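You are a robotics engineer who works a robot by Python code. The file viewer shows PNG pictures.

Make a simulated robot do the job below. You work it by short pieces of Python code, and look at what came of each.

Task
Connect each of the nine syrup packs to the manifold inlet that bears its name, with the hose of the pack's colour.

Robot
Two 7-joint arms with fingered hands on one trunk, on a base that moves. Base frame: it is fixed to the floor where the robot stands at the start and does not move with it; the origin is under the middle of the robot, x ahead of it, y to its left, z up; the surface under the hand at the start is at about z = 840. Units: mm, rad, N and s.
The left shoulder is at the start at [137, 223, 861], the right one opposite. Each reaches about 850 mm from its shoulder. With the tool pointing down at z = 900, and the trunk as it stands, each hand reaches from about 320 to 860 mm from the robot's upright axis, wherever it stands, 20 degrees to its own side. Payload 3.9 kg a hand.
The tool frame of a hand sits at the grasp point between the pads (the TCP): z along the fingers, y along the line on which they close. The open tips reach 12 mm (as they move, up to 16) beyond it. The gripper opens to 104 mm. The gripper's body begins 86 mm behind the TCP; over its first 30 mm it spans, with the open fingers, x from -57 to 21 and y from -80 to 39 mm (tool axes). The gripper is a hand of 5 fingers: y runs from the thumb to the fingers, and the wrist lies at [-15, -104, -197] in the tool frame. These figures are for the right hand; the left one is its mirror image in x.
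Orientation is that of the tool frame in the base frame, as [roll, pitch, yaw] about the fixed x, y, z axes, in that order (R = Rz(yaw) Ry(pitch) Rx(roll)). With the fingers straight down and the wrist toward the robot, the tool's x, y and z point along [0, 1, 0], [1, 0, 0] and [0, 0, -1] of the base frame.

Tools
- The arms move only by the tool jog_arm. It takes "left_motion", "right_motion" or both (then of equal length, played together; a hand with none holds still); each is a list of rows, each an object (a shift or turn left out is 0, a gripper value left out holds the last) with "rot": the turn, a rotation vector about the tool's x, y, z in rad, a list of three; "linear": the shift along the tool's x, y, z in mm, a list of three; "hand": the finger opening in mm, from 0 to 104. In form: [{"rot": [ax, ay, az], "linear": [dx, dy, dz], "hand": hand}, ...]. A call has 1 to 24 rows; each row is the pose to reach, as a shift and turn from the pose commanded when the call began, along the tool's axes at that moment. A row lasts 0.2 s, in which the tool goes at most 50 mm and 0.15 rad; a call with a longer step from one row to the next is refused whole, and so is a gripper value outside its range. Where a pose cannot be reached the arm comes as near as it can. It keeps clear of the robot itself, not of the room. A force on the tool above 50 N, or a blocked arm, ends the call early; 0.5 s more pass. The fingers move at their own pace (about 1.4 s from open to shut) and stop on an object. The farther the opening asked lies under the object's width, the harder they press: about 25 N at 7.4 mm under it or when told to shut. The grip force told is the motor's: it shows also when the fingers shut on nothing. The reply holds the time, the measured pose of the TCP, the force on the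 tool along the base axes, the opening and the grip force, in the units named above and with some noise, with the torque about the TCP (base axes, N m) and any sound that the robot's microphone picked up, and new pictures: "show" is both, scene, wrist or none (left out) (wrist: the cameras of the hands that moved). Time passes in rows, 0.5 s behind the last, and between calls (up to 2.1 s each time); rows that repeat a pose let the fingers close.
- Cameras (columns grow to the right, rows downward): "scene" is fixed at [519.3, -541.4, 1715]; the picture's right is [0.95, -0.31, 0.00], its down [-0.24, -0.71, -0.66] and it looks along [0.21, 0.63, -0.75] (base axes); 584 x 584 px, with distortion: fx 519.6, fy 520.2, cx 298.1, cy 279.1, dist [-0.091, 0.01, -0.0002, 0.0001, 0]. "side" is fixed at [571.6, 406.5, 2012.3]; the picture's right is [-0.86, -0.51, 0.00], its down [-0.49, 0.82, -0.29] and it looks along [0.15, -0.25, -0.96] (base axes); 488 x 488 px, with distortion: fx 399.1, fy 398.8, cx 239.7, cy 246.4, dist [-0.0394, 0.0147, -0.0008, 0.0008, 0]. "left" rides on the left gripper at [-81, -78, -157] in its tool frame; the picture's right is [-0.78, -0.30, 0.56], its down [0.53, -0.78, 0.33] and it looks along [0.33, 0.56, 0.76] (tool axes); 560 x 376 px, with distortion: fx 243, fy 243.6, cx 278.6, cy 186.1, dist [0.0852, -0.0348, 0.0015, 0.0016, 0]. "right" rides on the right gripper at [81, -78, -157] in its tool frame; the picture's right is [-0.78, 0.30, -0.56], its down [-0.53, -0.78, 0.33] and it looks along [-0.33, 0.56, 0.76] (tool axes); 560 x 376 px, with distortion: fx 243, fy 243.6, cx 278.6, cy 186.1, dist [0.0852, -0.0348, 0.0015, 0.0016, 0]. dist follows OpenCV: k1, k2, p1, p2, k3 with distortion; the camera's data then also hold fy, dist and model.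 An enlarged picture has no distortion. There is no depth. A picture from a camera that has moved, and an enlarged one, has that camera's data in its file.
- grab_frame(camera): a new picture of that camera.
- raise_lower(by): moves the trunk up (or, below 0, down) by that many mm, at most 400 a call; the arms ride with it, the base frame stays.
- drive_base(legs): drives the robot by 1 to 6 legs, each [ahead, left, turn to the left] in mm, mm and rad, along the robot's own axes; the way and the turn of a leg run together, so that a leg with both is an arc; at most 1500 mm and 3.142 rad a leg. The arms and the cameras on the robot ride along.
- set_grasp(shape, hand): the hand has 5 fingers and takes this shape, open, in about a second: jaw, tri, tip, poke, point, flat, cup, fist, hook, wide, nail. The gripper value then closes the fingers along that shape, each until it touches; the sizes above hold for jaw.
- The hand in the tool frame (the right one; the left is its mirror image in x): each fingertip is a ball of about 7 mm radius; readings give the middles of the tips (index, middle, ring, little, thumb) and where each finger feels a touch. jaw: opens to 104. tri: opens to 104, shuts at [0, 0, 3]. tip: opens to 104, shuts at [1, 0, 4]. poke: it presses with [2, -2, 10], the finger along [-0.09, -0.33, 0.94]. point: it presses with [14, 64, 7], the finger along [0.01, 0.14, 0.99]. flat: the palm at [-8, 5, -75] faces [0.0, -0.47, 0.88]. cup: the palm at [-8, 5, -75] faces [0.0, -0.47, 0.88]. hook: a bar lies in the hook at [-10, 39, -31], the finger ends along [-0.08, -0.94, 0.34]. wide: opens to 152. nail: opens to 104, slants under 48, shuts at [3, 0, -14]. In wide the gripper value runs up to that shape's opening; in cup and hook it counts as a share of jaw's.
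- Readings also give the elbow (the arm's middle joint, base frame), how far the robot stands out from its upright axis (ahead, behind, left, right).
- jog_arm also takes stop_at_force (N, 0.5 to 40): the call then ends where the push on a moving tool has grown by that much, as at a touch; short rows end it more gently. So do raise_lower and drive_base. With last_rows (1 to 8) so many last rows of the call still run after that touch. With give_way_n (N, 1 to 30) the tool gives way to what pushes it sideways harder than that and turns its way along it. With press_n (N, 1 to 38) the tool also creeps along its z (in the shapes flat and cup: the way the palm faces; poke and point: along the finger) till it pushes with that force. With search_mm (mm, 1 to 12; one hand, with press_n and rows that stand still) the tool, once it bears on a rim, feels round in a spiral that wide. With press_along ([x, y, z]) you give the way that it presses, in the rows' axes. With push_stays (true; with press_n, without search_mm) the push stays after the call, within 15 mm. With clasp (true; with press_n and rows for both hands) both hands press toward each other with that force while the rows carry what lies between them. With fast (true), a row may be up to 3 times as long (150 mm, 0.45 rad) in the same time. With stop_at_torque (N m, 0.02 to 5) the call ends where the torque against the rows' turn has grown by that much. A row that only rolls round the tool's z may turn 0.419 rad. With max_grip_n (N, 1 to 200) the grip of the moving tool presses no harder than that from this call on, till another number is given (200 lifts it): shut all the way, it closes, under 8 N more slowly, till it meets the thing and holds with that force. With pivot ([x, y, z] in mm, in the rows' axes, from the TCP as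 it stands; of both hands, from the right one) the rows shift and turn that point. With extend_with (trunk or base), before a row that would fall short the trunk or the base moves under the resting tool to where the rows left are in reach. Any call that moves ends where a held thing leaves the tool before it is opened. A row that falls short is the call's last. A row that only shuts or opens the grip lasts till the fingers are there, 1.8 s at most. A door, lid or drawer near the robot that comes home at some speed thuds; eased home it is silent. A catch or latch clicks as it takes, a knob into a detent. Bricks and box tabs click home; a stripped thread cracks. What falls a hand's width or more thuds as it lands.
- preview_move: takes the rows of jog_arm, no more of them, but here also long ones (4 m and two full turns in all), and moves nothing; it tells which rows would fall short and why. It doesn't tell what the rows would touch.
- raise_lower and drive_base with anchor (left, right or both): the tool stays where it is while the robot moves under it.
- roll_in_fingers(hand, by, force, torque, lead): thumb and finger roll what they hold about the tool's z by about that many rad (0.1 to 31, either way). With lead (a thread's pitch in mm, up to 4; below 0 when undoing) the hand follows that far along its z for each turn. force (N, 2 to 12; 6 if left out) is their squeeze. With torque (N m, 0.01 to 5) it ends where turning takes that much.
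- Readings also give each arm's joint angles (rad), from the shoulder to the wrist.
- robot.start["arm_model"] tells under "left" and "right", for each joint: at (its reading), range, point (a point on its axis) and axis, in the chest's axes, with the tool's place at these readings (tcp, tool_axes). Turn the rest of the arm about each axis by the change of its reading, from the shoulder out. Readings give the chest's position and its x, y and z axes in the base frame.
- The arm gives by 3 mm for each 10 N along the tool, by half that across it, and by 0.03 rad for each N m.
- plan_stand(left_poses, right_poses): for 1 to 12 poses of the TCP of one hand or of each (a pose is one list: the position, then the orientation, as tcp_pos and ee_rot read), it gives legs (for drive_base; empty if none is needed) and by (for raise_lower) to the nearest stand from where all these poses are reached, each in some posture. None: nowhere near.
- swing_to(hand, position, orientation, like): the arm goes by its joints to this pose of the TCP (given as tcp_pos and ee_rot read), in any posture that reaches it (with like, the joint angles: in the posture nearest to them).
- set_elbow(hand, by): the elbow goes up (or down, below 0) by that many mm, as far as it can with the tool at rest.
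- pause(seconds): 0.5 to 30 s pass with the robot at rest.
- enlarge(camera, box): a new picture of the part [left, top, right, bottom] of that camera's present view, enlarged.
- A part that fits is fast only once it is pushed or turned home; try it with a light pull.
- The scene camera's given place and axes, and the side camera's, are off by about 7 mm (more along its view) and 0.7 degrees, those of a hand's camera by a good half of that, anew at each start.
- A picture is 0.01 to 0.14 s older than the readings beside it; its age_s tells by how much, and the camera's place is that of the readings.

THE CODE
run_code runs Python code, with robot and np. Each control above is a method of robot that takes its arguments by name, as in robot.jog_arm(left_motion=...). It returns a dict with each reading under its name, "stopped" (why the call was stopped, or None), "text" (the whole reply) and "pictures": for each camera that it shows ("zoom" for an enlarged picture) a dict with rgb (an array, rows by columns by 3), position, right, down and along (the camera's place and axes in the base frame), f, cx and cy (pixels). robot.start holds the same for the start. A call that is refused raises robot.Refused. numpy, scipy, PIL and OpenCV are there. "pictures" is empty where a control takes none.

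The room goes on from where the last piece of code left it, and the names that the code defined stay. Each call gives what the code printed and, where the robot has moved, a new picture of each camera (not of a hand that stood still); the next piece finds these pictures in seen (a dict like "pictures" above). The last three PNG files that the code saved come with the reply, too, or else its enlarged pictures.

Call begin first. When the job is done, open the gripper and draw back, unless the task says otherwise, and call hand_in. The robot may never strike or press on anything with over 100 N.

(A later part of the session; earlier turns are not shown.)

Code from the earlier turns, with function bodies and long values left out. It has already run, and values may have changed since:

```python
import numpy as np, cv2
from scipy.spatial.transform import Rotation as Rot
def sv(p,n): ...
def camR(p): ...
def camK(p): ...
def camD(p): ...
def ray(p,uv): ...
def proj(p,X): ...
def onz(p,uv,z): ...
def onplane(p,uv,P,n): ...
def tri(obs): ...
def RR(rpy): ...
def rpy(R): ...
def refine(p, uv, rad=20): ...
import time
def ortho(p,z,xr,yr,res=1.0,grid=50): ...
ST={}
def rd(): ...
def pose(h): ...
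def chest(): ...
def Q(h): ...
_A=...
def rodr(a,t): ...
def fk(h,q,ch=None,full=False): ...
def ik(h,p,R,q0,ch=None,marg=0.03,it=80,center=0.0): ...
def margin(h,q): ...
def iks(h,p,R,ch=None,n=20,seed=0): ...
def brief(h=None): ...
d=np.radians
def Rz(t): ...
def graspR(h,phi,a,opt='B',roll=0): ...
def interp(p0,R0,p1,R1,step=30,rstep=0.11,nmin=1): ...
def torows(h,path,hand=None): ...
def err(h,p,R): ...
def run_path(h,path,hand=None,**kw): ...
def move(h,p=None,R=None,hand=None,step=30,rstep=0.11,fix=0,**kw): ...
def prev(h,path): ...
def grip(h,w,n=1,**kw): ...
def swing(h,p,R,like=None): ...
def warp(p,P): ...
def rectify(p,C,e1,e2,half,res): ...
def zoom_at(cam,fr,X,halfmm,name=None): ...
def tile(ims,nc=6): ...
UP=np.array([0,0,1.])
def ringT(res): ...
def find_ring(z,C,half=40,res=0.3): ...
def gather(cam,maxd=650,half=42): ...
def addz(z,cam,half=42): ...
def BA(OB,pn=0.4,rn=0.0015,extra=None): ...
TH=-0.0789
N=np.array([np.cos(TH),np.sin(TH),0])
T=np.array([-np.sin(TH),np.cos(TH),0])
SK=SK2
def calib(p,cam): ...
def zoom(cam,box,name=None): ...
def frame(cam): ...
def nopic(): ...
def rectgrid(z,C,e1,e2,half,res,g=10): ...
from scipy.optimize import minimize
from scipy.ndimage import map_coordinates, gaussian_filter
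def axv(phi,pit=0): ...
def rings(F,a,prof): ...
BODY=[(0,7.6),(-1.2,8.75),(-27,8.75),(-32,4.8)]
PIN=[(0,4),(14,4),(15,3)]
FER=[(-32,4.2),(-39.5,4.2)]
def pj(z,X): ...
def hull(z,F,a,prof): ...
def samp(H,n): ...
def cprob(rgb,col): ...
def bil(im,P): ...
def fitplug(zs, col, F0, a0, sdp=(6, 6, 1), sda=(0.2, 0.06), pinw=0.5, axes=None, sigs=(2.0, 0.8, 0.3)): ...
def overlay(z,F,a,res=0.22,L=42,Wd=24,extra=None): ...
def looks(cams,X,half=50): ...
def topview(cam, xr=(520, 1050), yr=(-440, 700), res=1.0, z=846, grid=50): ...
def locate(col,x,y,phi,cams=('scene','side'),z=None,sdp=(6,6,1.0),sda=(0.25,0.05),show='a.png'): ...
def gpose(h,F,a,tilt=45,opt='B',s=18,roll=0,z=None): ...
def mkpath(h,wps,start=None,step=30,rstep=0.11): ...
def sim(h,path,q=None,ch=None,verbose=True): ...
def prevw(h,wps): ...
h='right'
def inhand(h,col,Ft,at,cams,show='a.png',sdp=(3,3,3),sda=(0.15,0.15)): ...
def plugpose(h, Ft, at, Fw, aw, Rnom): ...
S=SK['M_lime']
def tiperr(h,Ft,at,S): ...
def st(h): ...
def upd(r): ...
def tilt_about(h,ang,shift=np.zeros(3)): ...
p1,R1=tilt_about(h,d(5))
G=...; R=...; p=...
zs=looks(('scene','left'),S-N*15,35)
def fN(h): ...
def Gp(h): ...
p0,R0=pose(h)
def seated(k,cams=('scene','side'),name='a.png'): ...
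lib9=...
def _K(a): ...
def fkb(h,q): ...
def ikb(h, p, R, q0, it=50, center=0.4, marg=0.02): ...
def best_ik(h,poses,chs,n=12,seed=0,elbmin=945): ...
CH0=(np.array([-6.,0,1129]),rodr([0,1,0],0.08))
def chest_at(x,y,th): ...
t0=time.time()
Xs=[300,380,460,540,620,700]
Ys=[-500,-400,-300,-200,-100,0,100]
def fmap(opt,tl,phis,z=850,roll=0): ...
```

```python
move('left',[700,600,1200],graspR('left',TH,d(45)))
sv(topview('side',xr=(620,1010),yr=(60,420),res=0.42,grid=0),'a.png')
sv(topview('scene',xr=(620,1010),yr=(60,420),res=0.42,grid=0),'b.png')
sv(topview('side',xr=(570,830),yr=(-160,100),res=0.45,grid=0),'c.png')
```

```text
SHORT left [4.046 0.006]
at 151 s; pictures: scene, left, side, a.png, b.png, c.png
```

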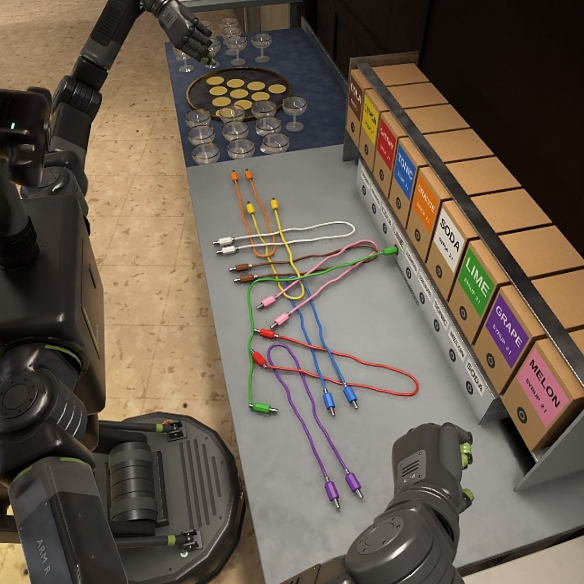

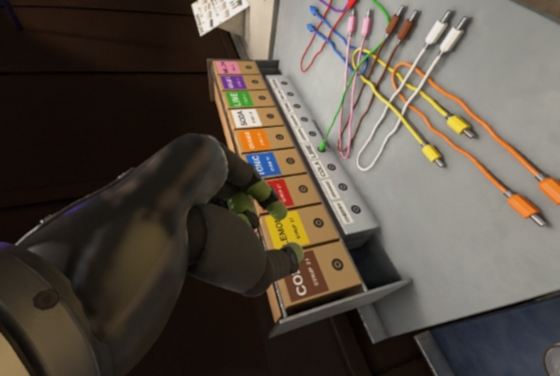

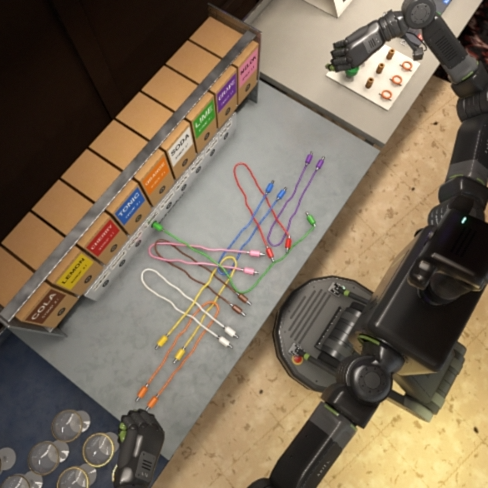

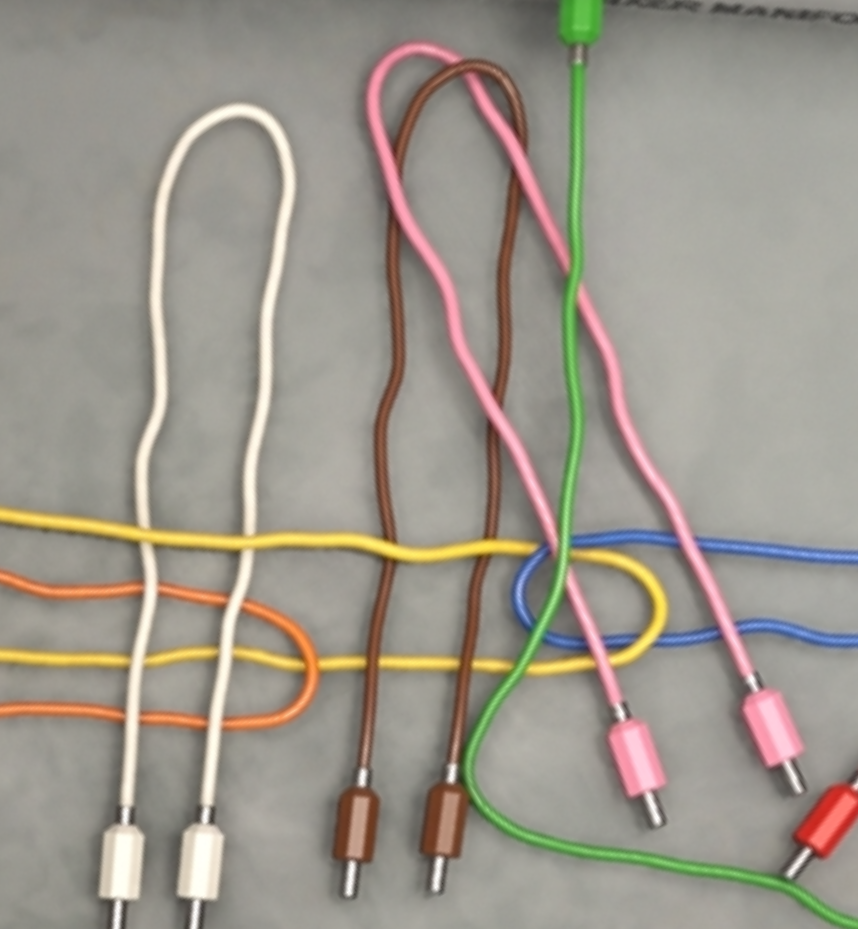

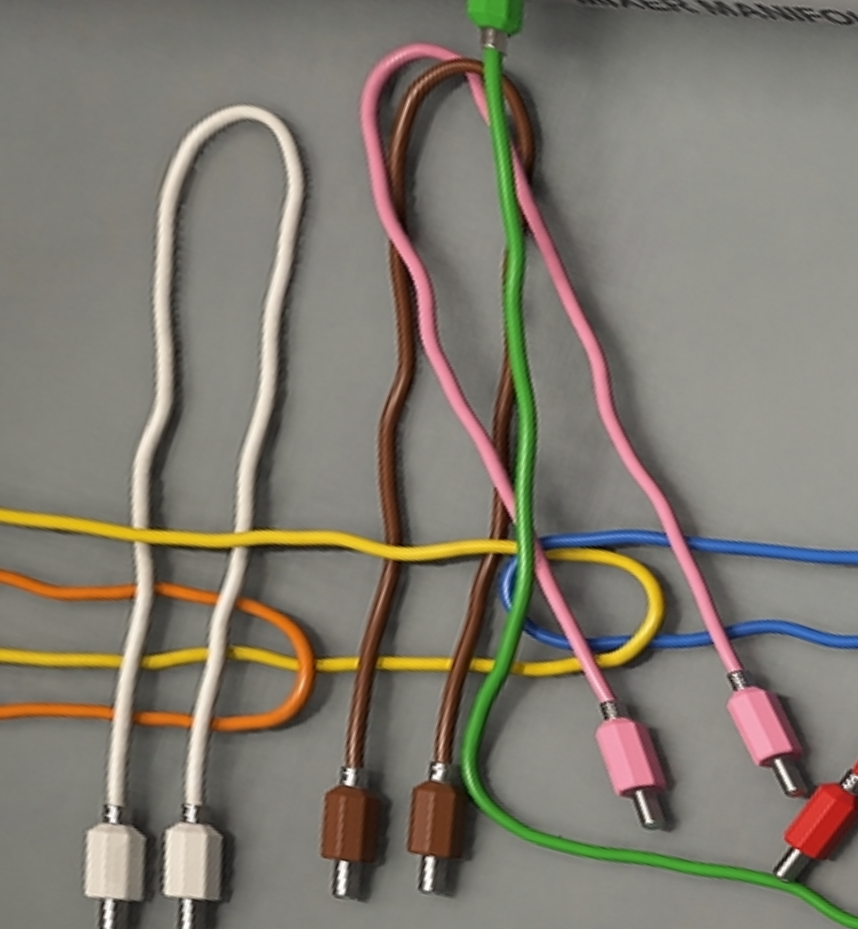

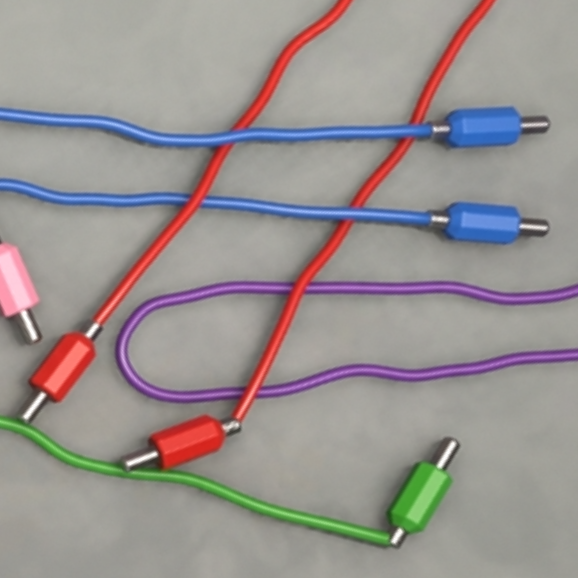

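```python
lib10=r'''
def hprob(rgb):
    h=cv2.cvtColor(cv2.GaussianBlur(rgb,(0,0),0.8).astype(np.float32)/255,cv2.COLOR_RGB2HSV); sg=lambda x:1/(1+np.exp(-np.clip(x,-30,30)))
    dark=sg((0.36-h[...,2])/0.015)*sg((0.36-h[...,1])/0.04)
    pad=sg((20-np.abs(h[...,0]-74))/2)*sg((h[...,1]-0.25)/0.04)
    return np.maximum(dark,pad)
def inpoly(H,p):
    e=np.roll(H,-1,0)-H; c=e[None,:,0]*(p[:,None,1]-H[None,:,1])-e[None,:,1]*(p[:,None,0]-H[None,:,0])
    return (c>=0).all(1)|(c<=0).all(1)
def fit2(zs,col,G,a0,side,s0,sd=(2.5,0.8,1.3,0.05,0.15),pw=0.01,sigs=(1.5,0.6,0.3),starts=(0,)):
    # G pinch point, s0 distance pinch->face, side = closing direction
    e1=side-a0*(side@a0); e1/=np.linalg.norm(e1); e2=np.cross(a0,e1)
    def un(x):
        a=a0+e1*x[3]/25+e2*x[4]/25; a=a/np.linalg.norm(a); return G+e1*x[1]+e2*x[2]+a*(s0+x[0]),a
    sd=np.array(sd)*[1,1,1,25,25]
    Ps=[cprob(z['rgb'],col) for z in zs]; Hs=[hprob(z['rgb'])*(1-P) for z,P in zip(zs,Ps)]
    sc=[z['f']/((G-z['position'])@z['along']) for z in zs]
    Lb=[gaussian_filter(np.log(z['rgb'].astype(np.float32)+25),(0.25*s,0.25*s,0)) for z,s in zip(zs,sc)]
    xs=[np.array([0,0,0,0,t*25.]) for t in starts]
    for sig in sigs:
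        Pb=[gaussian_filter(P,sig*s) for P,s in zip(Ps,sc)]; Bb=[gaussian_filter(1-P-H,sig*s) for P,H,s in zip(Ps,Hs,sc)]
        Hb=[gaussian_filter(H,sig*s) for H,s in zip(Hs,sc)]
        def cost(x,det=False):
            F,a=un(x); c=[]
            for z,P,B,Hh,L,s in zip(zs,Pb,Bb,Hb,Lb,sc):
                H=hull(z,F,a,BODY); Hp=hull(z,F,a,PIN); Hf=hull(z,F,a,FER); p,n=samp(H,70); dl=max(sig,0.4)*s
                ok=~(inpoly(Hp,p)|inpoly(Hf,p)); pi_,po=p-n*dl,p+n*dl
                v=((bil(P,pi_)*bil(B,po)*0.6-bil(P,po)-bil(B,pi_)*0.7)*ok).mean()
                if sig<1:
                    for HH,w in ((Hp,0.6),(Hf,0.25)):
                        p,n=samp(HH,36); ok=~inpoly(H,p)*(1-bil(Hh,p+n*0.8*s)*bil(Hh,p-n*1.5*s))
                        g=np.sqrt(sum((bil(L[...,k],p-n*0.4*s)-bil(L[...,k],p+n*0.4*s))**2 for k in range(3)))
                        v+=w*(np.tanh(g/0.7)*ok).mean()
                c.append(v)
            if det: return np.array(c)
            return -sum(c)+pw*((x/sd)**2).sum()
        rs=[minimize(cost,x,method='Nelder-Mead',options=dict(initial_simplex=x+np.vstack([np.zeros(5),np.diag(np.minimum(sd,sig*1.5))]),xatol=0.04,fatol=2e-4,maxfev=260)) for x in xs]
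        rs.sort(key=lambda r:r.fun); xs=[r.x for r in rs[:2 if sig>1 else 1]]
    F,a=un(xs[0]); return F,a,cost(xs[0],True)
GT=np.array([0.,0,3.5])
HOLD={}
def inhand(h,cams,show='a.png',starts=(0,),sd=(2.5,0.8,1.3,0.05,0.15)):
    H=HOLD[h]; rd(); p,R=pose(h); F=p+R@H['Ft']; a=R@H['at']; s0=(H['Ft']-GT)@H['at']; G=F-a*s0
    zs=looks(cams,F-12*a,45)
    F2,a2,sc=fit2(zs,H['col'],G,a,R[:,1],s0,sd,starts=starts)
    Ft=R.T@(F2-p); at=R.T@a2; H['Ft'],H['at']=Ft,at; s=(Ft-GT)@at
    print('inhand s %.1f off'%s,(Ft-at*s-GT).round(1),'tilt %.1f yaw %.1f'%(np.degrees(np.arctan2(at[2],abs(at[0]))),np.degrees(at[1])),'tip',(Ft+15*at).round(1),sc.round(2))
    ims=[overlay(z_,F2,a2) for z_ in zs]
    if show: sv(tile(ims,4),show)
    return ims
def plugpose(h,Fw,aw,Rnom):
    H=HOLD[h]; a0=Rnom@H['at']; v=np.cross(a0,aw); R=Rot.from_rotvec(v/(np.linalg.norm(v)+1e-12)*np.arctan2(np.linalg.norm(v),a0@aw)).as_matrix()@Rnom
    return Fw-R@H['Ft'],R
def pickpose(h,F,a,opt,tilt,s=19.5):
    G=F-a*s; zc=max(848.0,G[2]+0.5)+2.4
    R=graspR(h,np.arctan2(a[1],a[0]),d(tilt),opt)
    return np.r_[G[:2],zc]-R@GT,R
def grab(h,col,F,a,opt,tilt,w=27,s=19.5,lift=40):
    pg,Rg=pickpose(h,F,a,opt,tilt,s)
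    if abs(ST[h+'_gripper_width']-w)>3.5: grip(h,w)
    move(h,pg+UP*28,Rg,fix=2,stop_at_force=4)
    r=move(h,pg+UP*3,Rg,step=5,stop_at_force=3)
    if r['stopped']: brief(h); print(ST.get(h+'_touch')); return False
    r=move(h,pg,Rg,stop_at_force=3,fix=1)
    print('at grasp',(pose(h)[0]-pg).round(1),ST[h+'_wrist_force'],[t for t in (ST.get(h+'_touch') or []) if t])
    grip(h,0,3); p,R=pose(h)
    Ft=R.T@(F-p); at=R.T@a; s=(Ft-GT)@at; at[1]=0; at/=np.linalg.norm(at); off=Ft-at*s-GT; off[1]=0
    HOLD[h]=dict(col=col,Ft=GT+at*s+off,at=at,opt=opt,tilt=tilt)
    print('closed w',ST[h+'_gripper_width'],'g',ST[h+'_grasp_force'],'F',ST[h+'_wrist_force'],[t for t in (ST.get(h+'_touch') or []) if t])
    move(h,p+UP*lift,R,step=8,stop_at_force=5)
    print('lifted w',ST[h+'_gripper_width'],'g',ST[h+'_grasp_force'],'F',ST[h+'_wrist_force'],[t for t in (ST.get(h+'_touch') or []) if t])
    return True
def go(h,wps,**kw):
    for p,R in wps:
        r=move(h,p,R,**kw)
        if r['stopped'] or err(h,np.array(p,float),R)[0]>12 or err(h,np.array(p,float),R)[1]>0.1: brief(h); raise RuntimeError('go: stopped or short')
def putdown(h,x,y,phi,w=30):
    H=HOLD[h]; a=axv(d(phi)); F=np.array([x,y,848.3])+a*16
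    p,R=plugpose(h,F,a,graspR(h,d(phi),d(H['tilt']),H['opt']))
    go(h,[(p+UP*30,R)],stop_at_force=5,fix=1)
    move(h,p+UP*1.5,R,step=4,stop_at_force=2.5); grip(h,w)
    p,R=pose(h); move(h,p+UP*60,R,step=10)
'''
open('lib10.py','w').write(lib10); exec(lib10)
F,a,ims=locate('green',607,-90,-32)
h='right'; pg,Rg=pickpose(h,F,a,'B',45)
wps=[(pg+[60,-60,150],Rg),(pg+UP*50,Rg),(pg,Rg),(pg+UP*150+N*50,Rg),(np.array([860,-360,950]),graspR(h,d(-30),d(45))),(np.array([880,-370,850]),graspR(h,d(-30),d(45)))]
for n in range(1,len(wps)+1): sim(h,mkpath(h,wps[:n]))
print(prevw(h,wps))
```

```text
green F [618.    -94.653 847.593] C [604.276 -86.431 847.819] phi -30.9 pit -0.8 [0.745 0.746]
sim: margin 0.03 at (8, 4) err 0.122 jump 0.20 q [ 1.257  1.044 -0.939  2.483  0.927 -1.379 -0.039] elbow [ 447.041 -442.68  1068.712]
sim: margin 0.03 at (8, 4) err 0.253 jump 0.27 q [ 0.674  0.57  -1.006  2.483  0.149 -1.654 -0.113] elbow [ 454.489 -330.334  896.299]
sim: margin 0.03 at (8, 4) err 0.253 jump 0.41 q [-0.053  0.3   -0.56   2.483 -0.132 -1.296 -0.7  ] elbow [ 267.2   -240.886  810.067]
sim: margin 0.03 at (8, 4) err 0.253 jump 0.51 q [ 1.374  0.75  -1.077  2.483  0.818 -1.627  0.149] elbow [ 526.556 -383.55  1067.163]
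sim: margin 0.03 at (8, 4) err 0.253 jump 0.51 q [ 1.148  1.179 -0.996  1.632  1.363 -0.719 -0.993] elbow [ 404.359 -461.11  1067.914]
sim: margin 0.03 at (8, 4) err 0.253 jump 0.51 q [ 0.937  1.057 -0.937  1.447  1.364 -0.558 -1.171] elbow [ 417.499 -442.985 1020.565]
right hand would fall short: row 1, 2, 3, 4, 5 (row 1: joint 4 at its end (1 is at the shoulder); short by 53.0 mm and 0.087 rad; another posture of the arm reaches the last pose; with extend_with the robot looks for a place from which the rows are in reach)
at 151 s; pictures: scene, side, a.png
```

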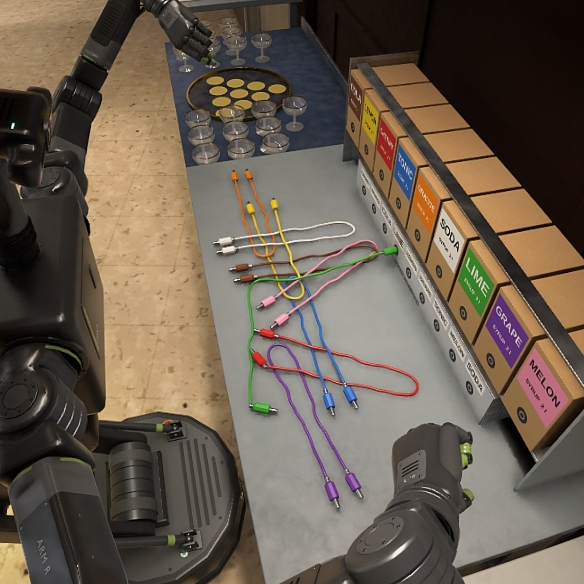

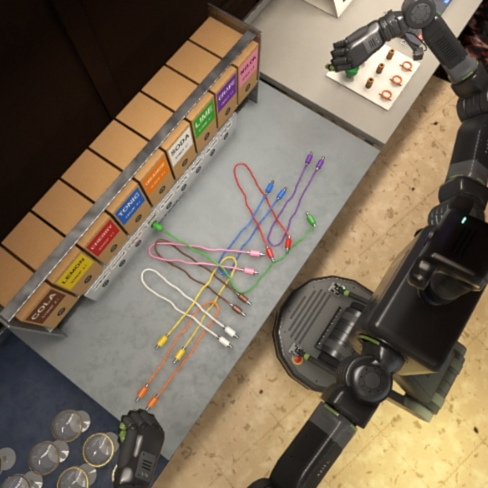

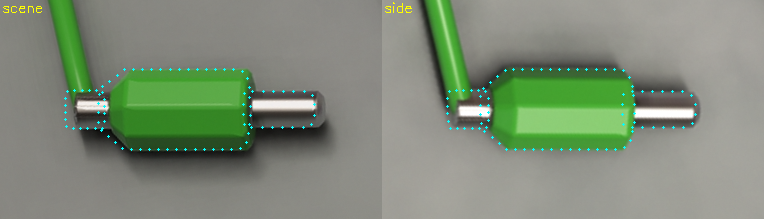

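```python
lib11=r'''
def base(): return np.array(ST['robot x, y, heading'],float)
def plan(h,wps,xs=(130,180,230,282,320),ys=None,ths=(TH,),q0=None,top=6,nst=10,elbmin=955):
    ys=np.arange(-150,501,50) if ys is None else ys
    cands=[(x,y,t) for x in xs for y in ys for t in ths]
    b=base()
    if len(cands)>1: cands.append(tuple(b))
    chs=[chest_at(*c) for c in cands]; rg=np.random.default_rng(0); r=_A[h]['rng']
    if q0 is not None: nst=1
    c=np.repeat(np.array([k[0] for k in chs]),nst,0); C=np.repeat(np.array([k[1] for k in chs]),nst,0); Ct=C.transpose(0,2,1)
    q=np.tile(q0,(len(c),1)) if q0 is not None else rg.uniform(r[:,0],r[:,1],(len(c),7))
    path=[wps[0]]+mkpath(h,wps[1:],start=(np.array(wps[0][0],float),wps[0][1]),step=50,rstep=0.2)
    worst=np.full(len(c),9.)
    for i,(p,R) in enumerate(path):
        qn,e,m,pts=ikb(h,(Ct@(p-c)[...,None])[...,0],Ct@R,q,it=40 if i==0 else 10,center=0.4 if i==0 else 0.25)
        ez=c[:,2]+(C[:,2]*pts[:,3]).sum(1); out=pts[:,3,1]*(1 if h=='left' else -1)
        m=np.where(e<4e-3,m,-e); m=np.minimum(m,(ez-elbmin+30)/150); m=np.minimum(m,(out-120)/150)
        if i: m=np.minimum(m,0.9-np.abs(qn-q).max(1)*0.8)
        else: qs=qn.copy()
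        q=qn; worst=np.minimum(worst,m)
    worst=worst.reshape(-1,nst); j=worst.argmax(1); w=worst.max(1); qs=qs.reshape(-1,nst,7); q=q.reshape(-1,nst,7)
    sc=np.minimum(w,0.45)-np.array([np.hypot(k[0]-b[0],k[1]-b[1]) for k in cands])/4000
    o=list(np.argsort(-sc)[:top])
    if len(cands)-1 not in o: o.append(len(cands)-1)
    for i in o: print(np.round(cands[i],2),'m %.2f'%w[i],qs[i,j[i]].round(2),'->',q[i,j[i]].round(2))
    return cands[o[0]],qs[o[0],j[o[0]]]
def drive_to(x,y,th=TH,**kw):
    b=base(); dl=Rz(-b[2])@np.array([x-b[0],y-b[1],0]); legs=[[float(dl[0]),float(dl[1]),0.]]
    if abs(th-b[2])>0.03: legs.append([0,0,float(th-b[2])])
    r=upd(robot.drive_base(legs=legs,**kw)); print('base',base(),r['stopped']); return r
def relp(X,Y,z):
    b=base(); return Rz(b[2])@np.array([X,Y,z],float)+[b[0],b[1],0]
def home(h,Y=430,X=450,z=1180):
    s=1 if h=='left' else -1
    go(h,[(relp(X,s*Y,z),graspR(h,base()[2],d(45)))])
'''
open('lib11.py','w').write(lib11); exec(lib11)
t0=time.time(); b,q=plan(h,wps[1:]); print(time.time()-t0); print(Q(h))
```

```text
[ 130.   -100.     -0.08] m 0.50 [ 1.69  0.2  -1.85  2.01  0.49 -1.33  0.7 ] -> [ 1.44  0.45 -1.6   0.85  1.43 -0.39 -0.94]
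[ 180.   -150.     -0.08] m 0.42 [ 1.62  0.03 -1.79  2.02  0.48 -1.53  0.74] -> [ 1.46  0.55 -1.66  1.23  0.87 -0.48 -0.28]
[ 180.   -100.     -0.08] m 0.36 [ 1.71  0.16 -1.88  2.15  0.48 -1.47  0.81] -> [ 1.49  0.62 -1.71  1.2   1.04 -0.39 -0.45]
[130.     0.    -0.08] m 0.32 [ 1.61  0.55 -1.8   2.2   0.41 -1.25  0.54] -> [ 1.38  0.51 -1.38  0.64  1.82 -0.5  -1.56]
[130.    50.    -0.08] m 0.26 [ 1.58  0.74 -1.76  2.25  0.4  -1.16  0.44] -> [ 1.38  0.45 -1.23  0.36  1.97 -0.63 -1.91]
[180.   -50.    -0.08] m 0.25 [ 1.76  0.32 -1.94  2.27  0.44 -1.41  0.83] -> [ 1.5   0.69 -1.73  1.15  1.32 -0.33 -0.74]
[282.5   74.5   -0.07] m -0.25 [ 1.56  0.71 -1.89  2.49  0.32 -1.43  0.62] -> [ 1.42  1.13 -1.65  1.44  1.62 -0.31 -1.16]
2.228489875793457
[ 1.799  1.354 -1.18   1.44   2.131 -1.33  -1.655]
at 151 s; pictures: none, as the robot has not moved
```

```python
home('left'); drive_to(130,-100)
print(prevw(h,wps))
go(h,wps[:2]); brief(h)
ok=grab(h,'green',F,a,'B',45)
if ok: inhand(h,('right','side','scene'))
```

```text
base [ 128.5   -108.7     -0.066] None
every row is in reach
right p [600.5, -82.1, 905.5] rot [3.134, 0.785, 2.592] F [0.0, -0.1, -0.2] w 34.2 g 0.1 q [1.473, 0.244, -1.646, 2.026, 0.393, -1.45, 0.503] elb [464.0, -410.0, 1071.1]
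at grasp [-0.9  0.6 -0.2] [-0.9, -1.1, 0.9] []
closed w 8.9 g 25.2 F [0.2, 0.0, -0.1] [[1.1, 9.0, 3.8], [0.3, -7.3, 3.0]]
lifted w 8.9 g 24.8 F [0.9, 0.1, -0.8] [[1.0, 9.3, 4.4], [0.2, -6.8, 3.8]]
inhand s 20.8 off [1.7 0.7 1.6] tilt 46.9 yaw 1.1 tip [-22.7   1.3  31.2] [-0.01  0.17  0.33]
at 172 s; pictures: scene, right, left, side, a.png
```

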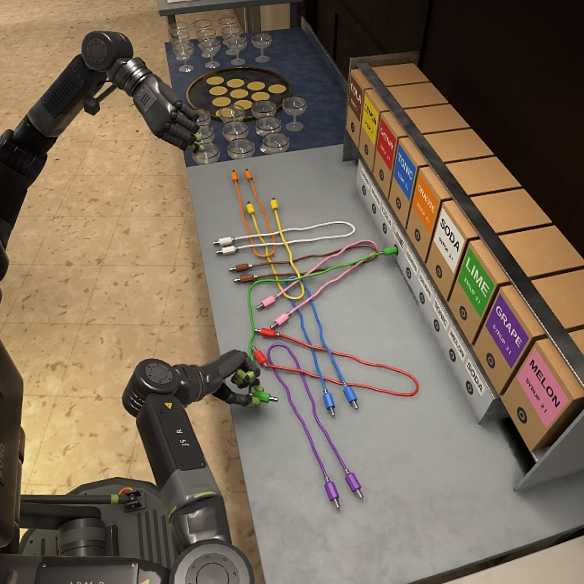

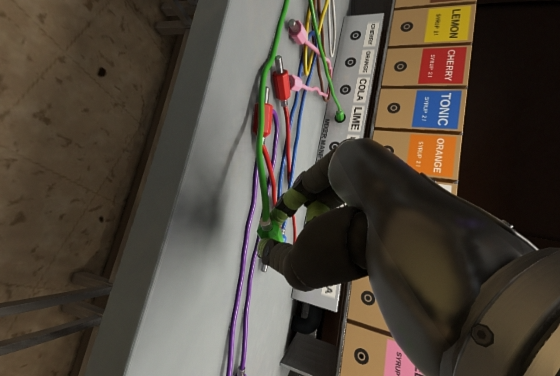

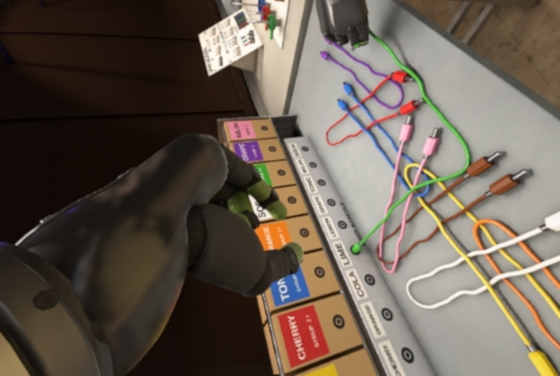

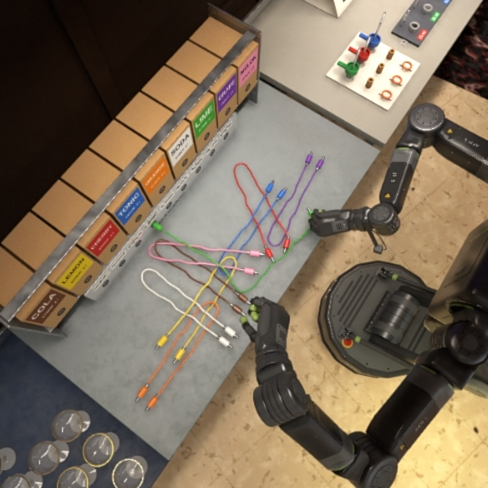

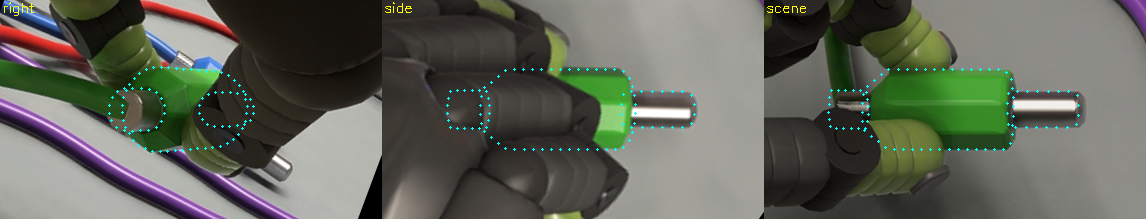

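```python
Rp=graspR(h,d(-30),d(45))
go(h,[([630,-85,1060],Rp),([720,-120,1230],Rp),([800,-230,1200],Rp),([860,-340,1000],Rp)],stop_at_force=4)
putdown(h,880,-375,-40)
home('right')
sv(topview('side',xr=(520,1050),yr=(-440,400)),'b.png')
```

```text
at 220 s; pictures: scene, right, side, b.png
```

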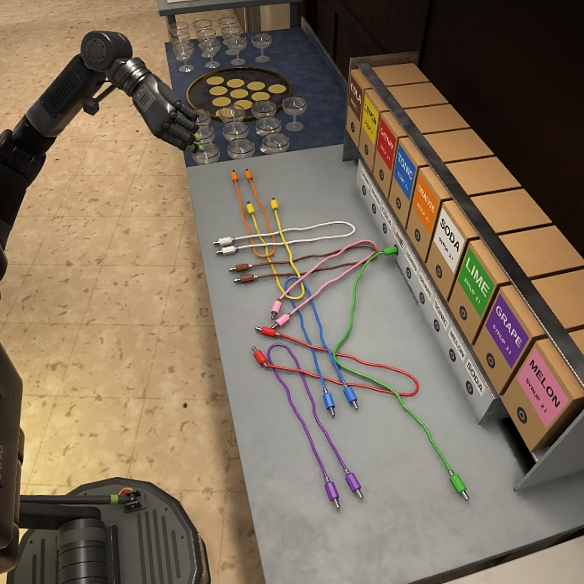

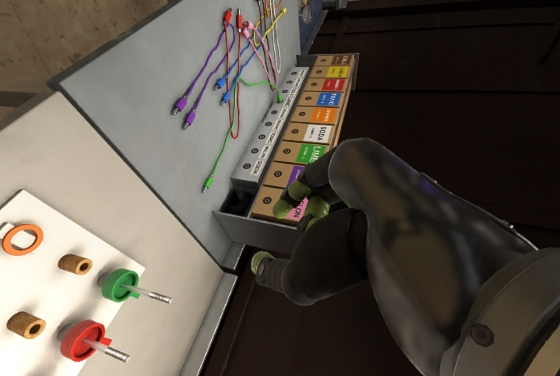

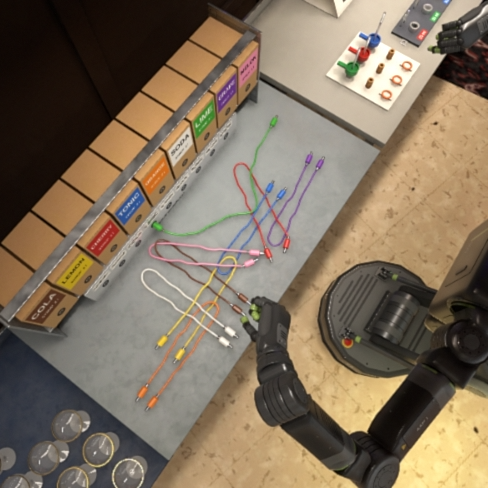

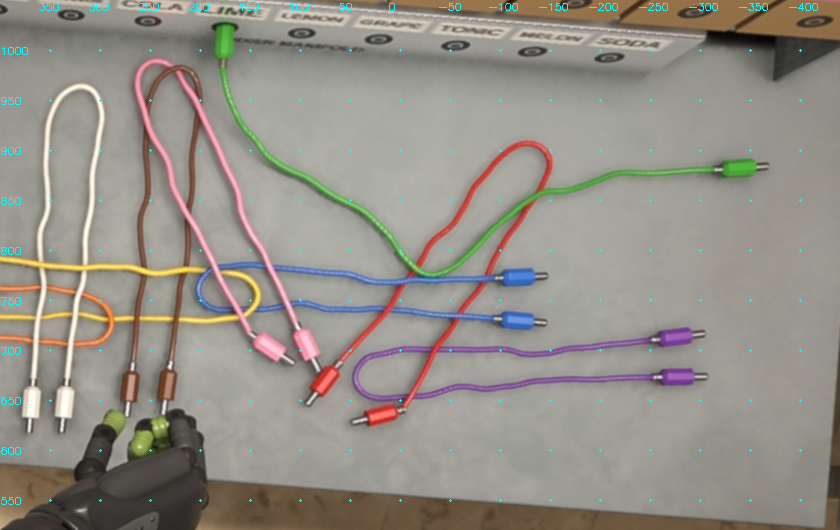

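```python
F,a,ims=locate('pink',703,132,-120)
h='left'; pg,Rg=pickpose(h,F,a,'B',45)
wps=[(pg+UP*60,Rg),(pg,Rg),(pg+UP*120,Rg),(np.array([780,180,1150]),graspR(h,d(-60),d(55))),(np.array([830,200,1380]),graspR(h,d(-20),d(85))),(np.array([830,200,1630]),graspR(h,d(-20),d(100)))]
b,q=plan(h,wps,xs=(230,282,320,350)); print(Q(h))
```

```text
pink F [694.558 119.803 846.343] C [703.466 133.085 846.849] phi -123.9 pit -1.8 [0.68  0.746]
[350.   100.    -0.08] m 0.26 [ 1.71  0.49 -1.87  1.49 -0.59  1.69  0.13] -> [ 2.51  0.6  -1.18  1.06 -1.06  0.91  1.45]
[350.   200.    -0.08] m 0.28 [ 1.55  0.24 -1.63  1.3  -0.7   1.73  0.31] -> [ 2.53  0.43 -1.25  1.06 -1.17  0.77  1.61]
[350.    50.    -0.08] m 0.22 [ 1.78  0.6  -1.97  1.55 -0.58  1.72  0.04] -> [ 2.51  0.67 -1.15  1.02 -1.    0.99  1.37]
[320.   150.    -0.08] m 0.22 [ 1.74  0.29 -1.94  1.26 -0.5   1.72  0.06] -> [ 2.52  0.48 -1.28  0.96 -1.01  0.82  1.41]
[320.   200.    -0.08] m 0.22 [ 1.68  0.17 -1.86  1.14 -0.53  1.74  0.12] -> [ 2.53  0.39 -1.32  0.94 -1.04  0.75  1.47]
[320.   250.    -0.08] m 0.20 [ 1.66  0.01 -1.84  0.98 -0.52  1.76  0.14] -> [ 2.56  0.29 -1.39  0.89 -1.03  0.69  1.5 ]
[ 128.6  -108.7    -0.07] m -0.39 [ 1.83  0.01  2.55  0.65  0.53  1.99 -1.17] -> [2.45 0.37 2.17 0.05 2.22 1.39 0.56]
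[ 1.581  1.45  -0.81   1.571  2.131 -1.442 -1.55 ]
at 220 s; pictures: a.png
```

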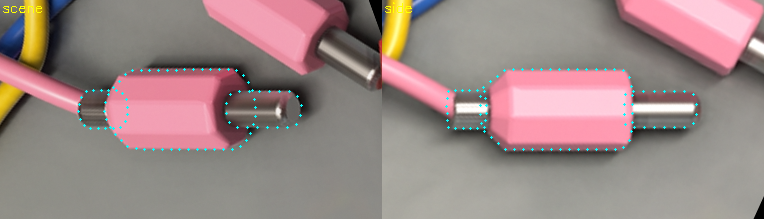

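```python
print('B turned'); plan(h,wps,xs=(282,320),ys=np.arange(0,401,50),ths=(-0.3,-0.5),top=4)
pgA,RgA=pickpose(h,F,a,'A',38)
wA=[(pgA+UP*60,RgA),(pgA,RgA),(pgA+UP*120,RgA),(np.array([780,180,1150]),graspR(h,d(-90),d(50),'A')),(np.array([830,200,1380]),graspR(h,d(-60),d(70),'A')),(np.array([830,200,1630]),graspR(h,d(-50),d(90),'A'))]
print('A'); plan(h,wA,xs=(230,282,320),top=4)
```

```text
B turned
[320.  250.   -0.5] m 0.43 [ 1.64  0.69 -1.75  1.53 -0.6   1.52  0.35] -> [ 2.51  0.63 -1.08  1.22 -1.69  1.06  1.86]
[320.  200.   -0.5] m 0.41 [ 1.72  0.82 -1.87  1.64 -0.57  1.51  0.28] -> [ 2.51  0.71 -1.01  1.24 -1.64  1.14  1.79]
[320.  150.   -0.5] m 0.34 [ 1.58  0.98 -1.67  1.72 -0.68  1.61  0.33] -> [ 2.5   0.77 -0.92  1.24 -1.62  1.22  1.72]
[320.  250.   -0.3] m 0.36 [ 1.71  0.36 -1.89  1.29 -0.48  1.58  0.21] -> [ 2.53  0.49 -1.24  1.09 -1.44  0.85  1.75]
[ 128.6  -108.7    -0.07] m -0.39 [ 1.83  0.01  2.55  0.65  0.53  1.99 -1.17] -> [2.45 0.37 2.17 0.05 2.22 1.39 0.56]
A
[ 230.   -100.     -0.08] m 0.45 [ 1.01  1.22 -0.96  1.63  2.11 -1.05 -0.15] -> [ 2.46  0.5  -0.86  0.49  1.17 -1.15  1.38]
[ 282.   -100.     -0.08] m 0.49 [ 1.51  1.41 -1.63  1.83  2.31 -0.85 -0.24] -> [ 2.48  0.67 -1.    0.82  1.26 -1.23  1.59]
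[ 282.   -150.     -0.08] m 0.46 [ 1.27  1.47 -1.36  1.73  2.36 -0.98 -0.36] -> [ 2.49  0.66 -0.89  0.65  1.23 -1.26  1.41]
[282.     0.    -0.08] m 0.50 [ 1.52  1.24 -1.64  1.98  2.05 -0.66  0.13] -> [ 2.47  0.58 -1.07  0.99  1.18 -1.22  1.86]
[ 128.6  -108.7    -0.07] m -0.29 [-1.13  2.22  0.81  1.28  2.84 -0.87 -0.57] -> [-0.72  2.55  1.76  0.49  1.59 -0.8   1.47]
at 220 s; pictures: none, as the robot has not moved
```

```python
home('right',Y=330,z=1220)
drive_to(282,-40)
pgA,RgA=pickpose(h,F,a,'A',34)
w0=[(pgA+[0,60,200],graspR(h,d(-120),d(34),'A')),(pgA+UP*60,RgA)]
sim(h,mkpath(h,w0)); print(prevw(h,w0))
```

```text
base [283.1  -33.5   -0.07] None
sim: margin 0.53 at (19, 4) err 0.000 jump 0.13 q [ 0.668  1.145 -0.583  1.975  1.736 -1.037  0.209] elbow [ 444.799  471.567 1018.887]
every row is in reach
at 223 s; pictures: scene, right, left, side
```

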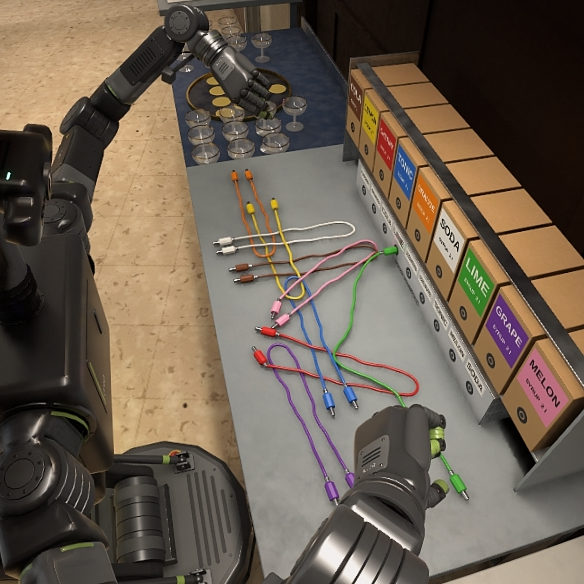

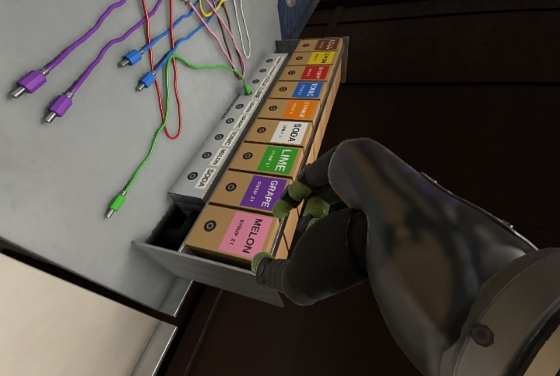

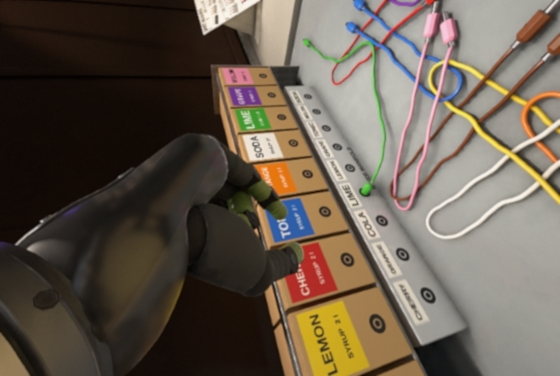

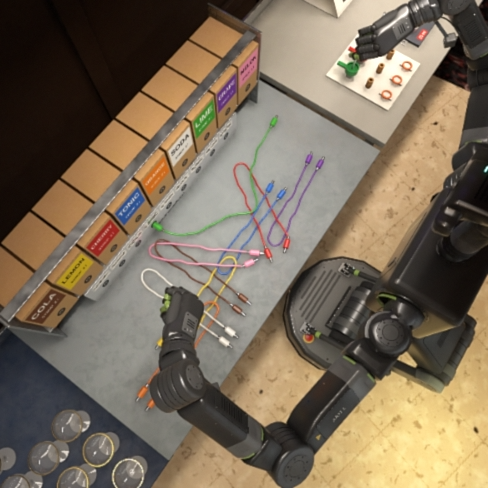

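```python
go(h,w0); brief(h)
F,a,ims=locate('pink',703.5,133,-124,cams=('left','scene','right'),sdp=(3,3,1.5),sda=(0.1,0.05),show='b.png')
ok=grab(h,'pink',F,a,'A',34,w=26)
if ok: inhand(h,('left','scene','right'))
```

```text
SHORT left [4.327 0.002]
left p [706.3, 141.3, 914.3] rot [3.138, 0.594, 0.979] F [0.1, -0.1, 0.7] w 23.6 g 0.0 q [1.155, 1.302, -1.203, 1.988, 1.927, -0.805, 0.127] elb [448.7, 487.0, 1085.2]
pink F [694.662 119.1   847.652] C [703.543 132.404 848.025] phi -123.7 pit -1.3 [0.127 0.736]
at grasp [ 1. -0. -1.] [0.0, 0.8, 0.6] []
closed w 10.8 g 24.8 F [-0.1, 0.3, 1.3] [[-0.9, 9.4, 3.5], [-0.3, -8.9, 2.6]]
lifted w 10.8 g 24.8 F [-0.4, 1.1, 0.1] [[-0.9, 8.6, 3.7], [-0.3, -7.5, 2.7]]
inhand s 19.8 off [2.1 0.2 2.9] tilt 36.1 yaw -2.0 tip [-26.   -1.1  26.9] [0.02 0.13]
at 239 s; pictures: scene, left, side, b.png, a.png
```

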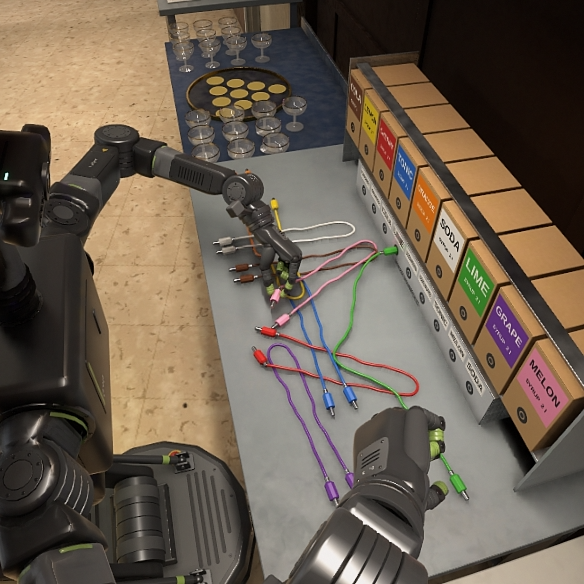

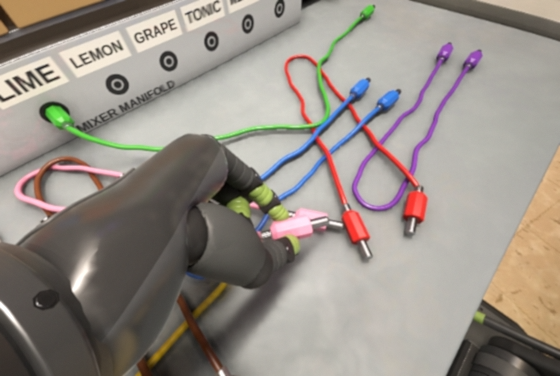

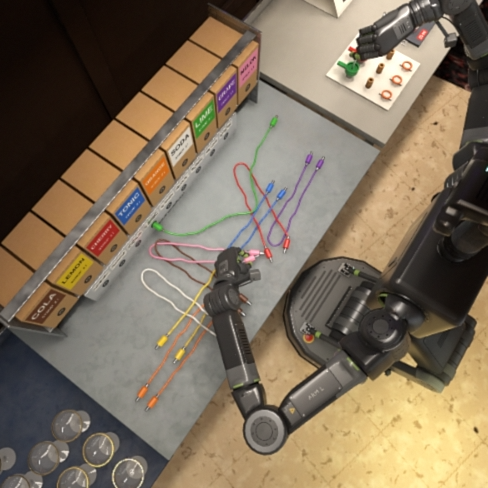

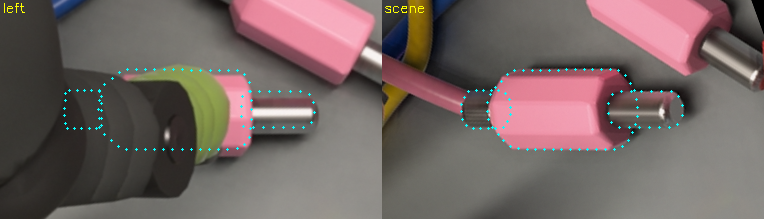

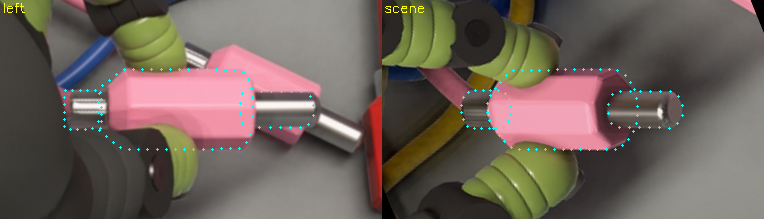

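```python
go(h,[(pose(h)[0]+UP*90,RgA),wA[3],wA[4]],stop_at_force=3); brief(h)
zoom('scene',[200,130,440,370],'a.png')
```

```text
STOP stopped in row 5 (left hand): the force on the tool changed by as much as was asked; the commanded pose now lies on the row's line, as far along as the tool got
left p [752.3, 164.9, 1090.2] rot [3.111, 0.77, 1.333] F [0.6, 0.7, -0.9] w 10.4 g 25.2 q [1.428, 1.346, -1.019, 1.948, 1.936, -0.963, 0.674] elb [442.2, 495.2, 1121.5]
STOPPED stopped in row 5 (left hand): the force on the tool changed by as much as was asked; the commanded pose now lies on the row's line, as far along as the tool got
Traceback (most recent call last):
  File "code43", line 2, in <module>
    go(h,[(pose(h)[0]+UP*90,RgA),wA[3],wA[4]],stop_at_force=3); brief(h)
    ~~^^^^^^^^^^^^^^^^^^^^^^^^^^^^^^^^^^^^^^^^^^^^^^^^^^^^^^^^
RuntimeError: go: stopped or short
at 249 s; pictures: scene, left, side
```

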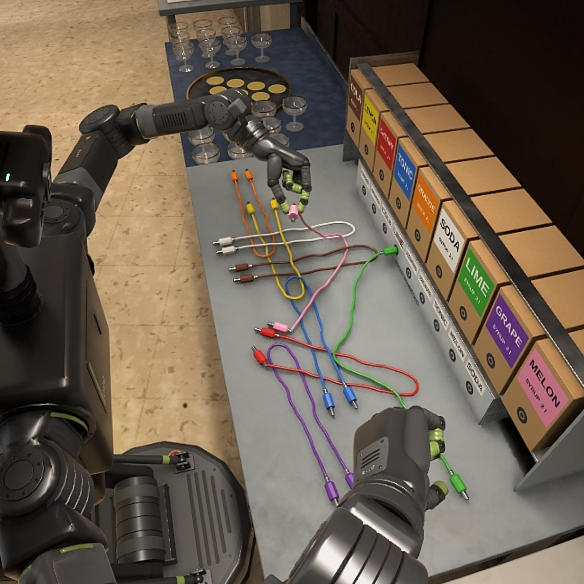

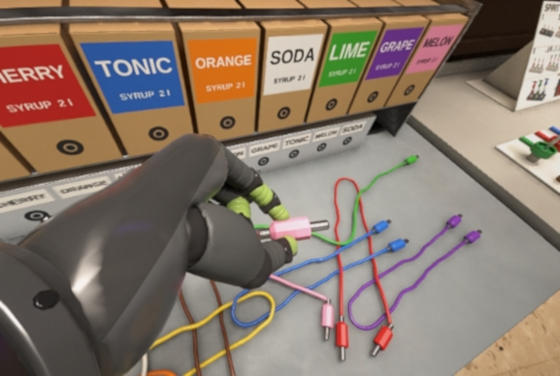

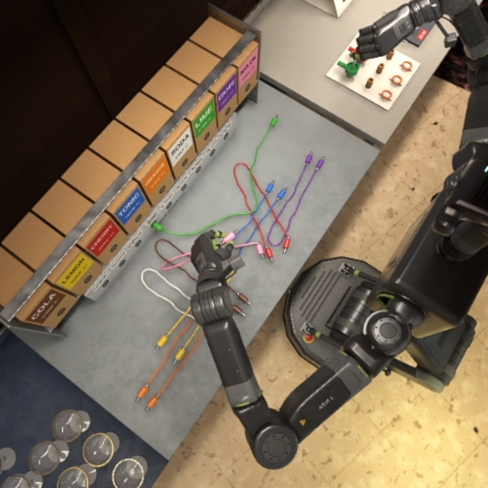

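```python
zoom('scene',[250,185,410,345],'a.png'); zoom('side',[140,205,280,325],'b.png')
```

```text
at 249 s; pictures: a.png, b.png
```

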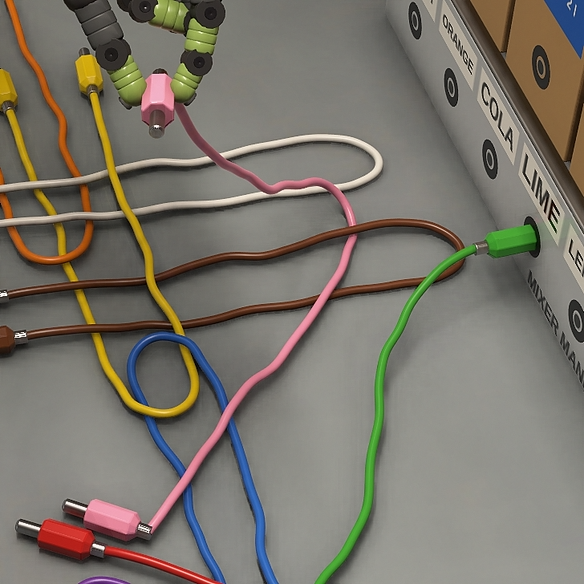

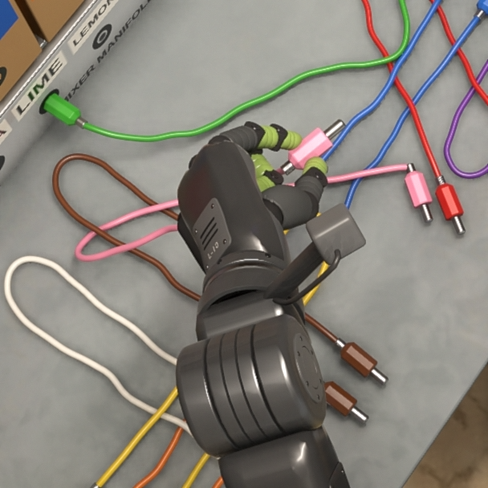

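```python
go(h,[(np.array([850,230,1300]),graspR(h,d(-70),d(65),'A'))],stop_at_force=5); brief(h)
zoom('scene',[230,130,440,340],'a.png'); zoom('side',[130,200,280,330],'b.png')
```

```text
left p [851.0, 232.0, 1299.7] rot [3.137, 1.138, 1.917] F [0.7, 0.2, -0.6] w 10.4 g 25.3 q [1.782, 1.162, -0.93, 1.599, 1.632, -1.101, 1.326] elb [493.0, 469.1, 1162.3]
at 259 s; pictures: scene, left, side, a.png, b.png
```

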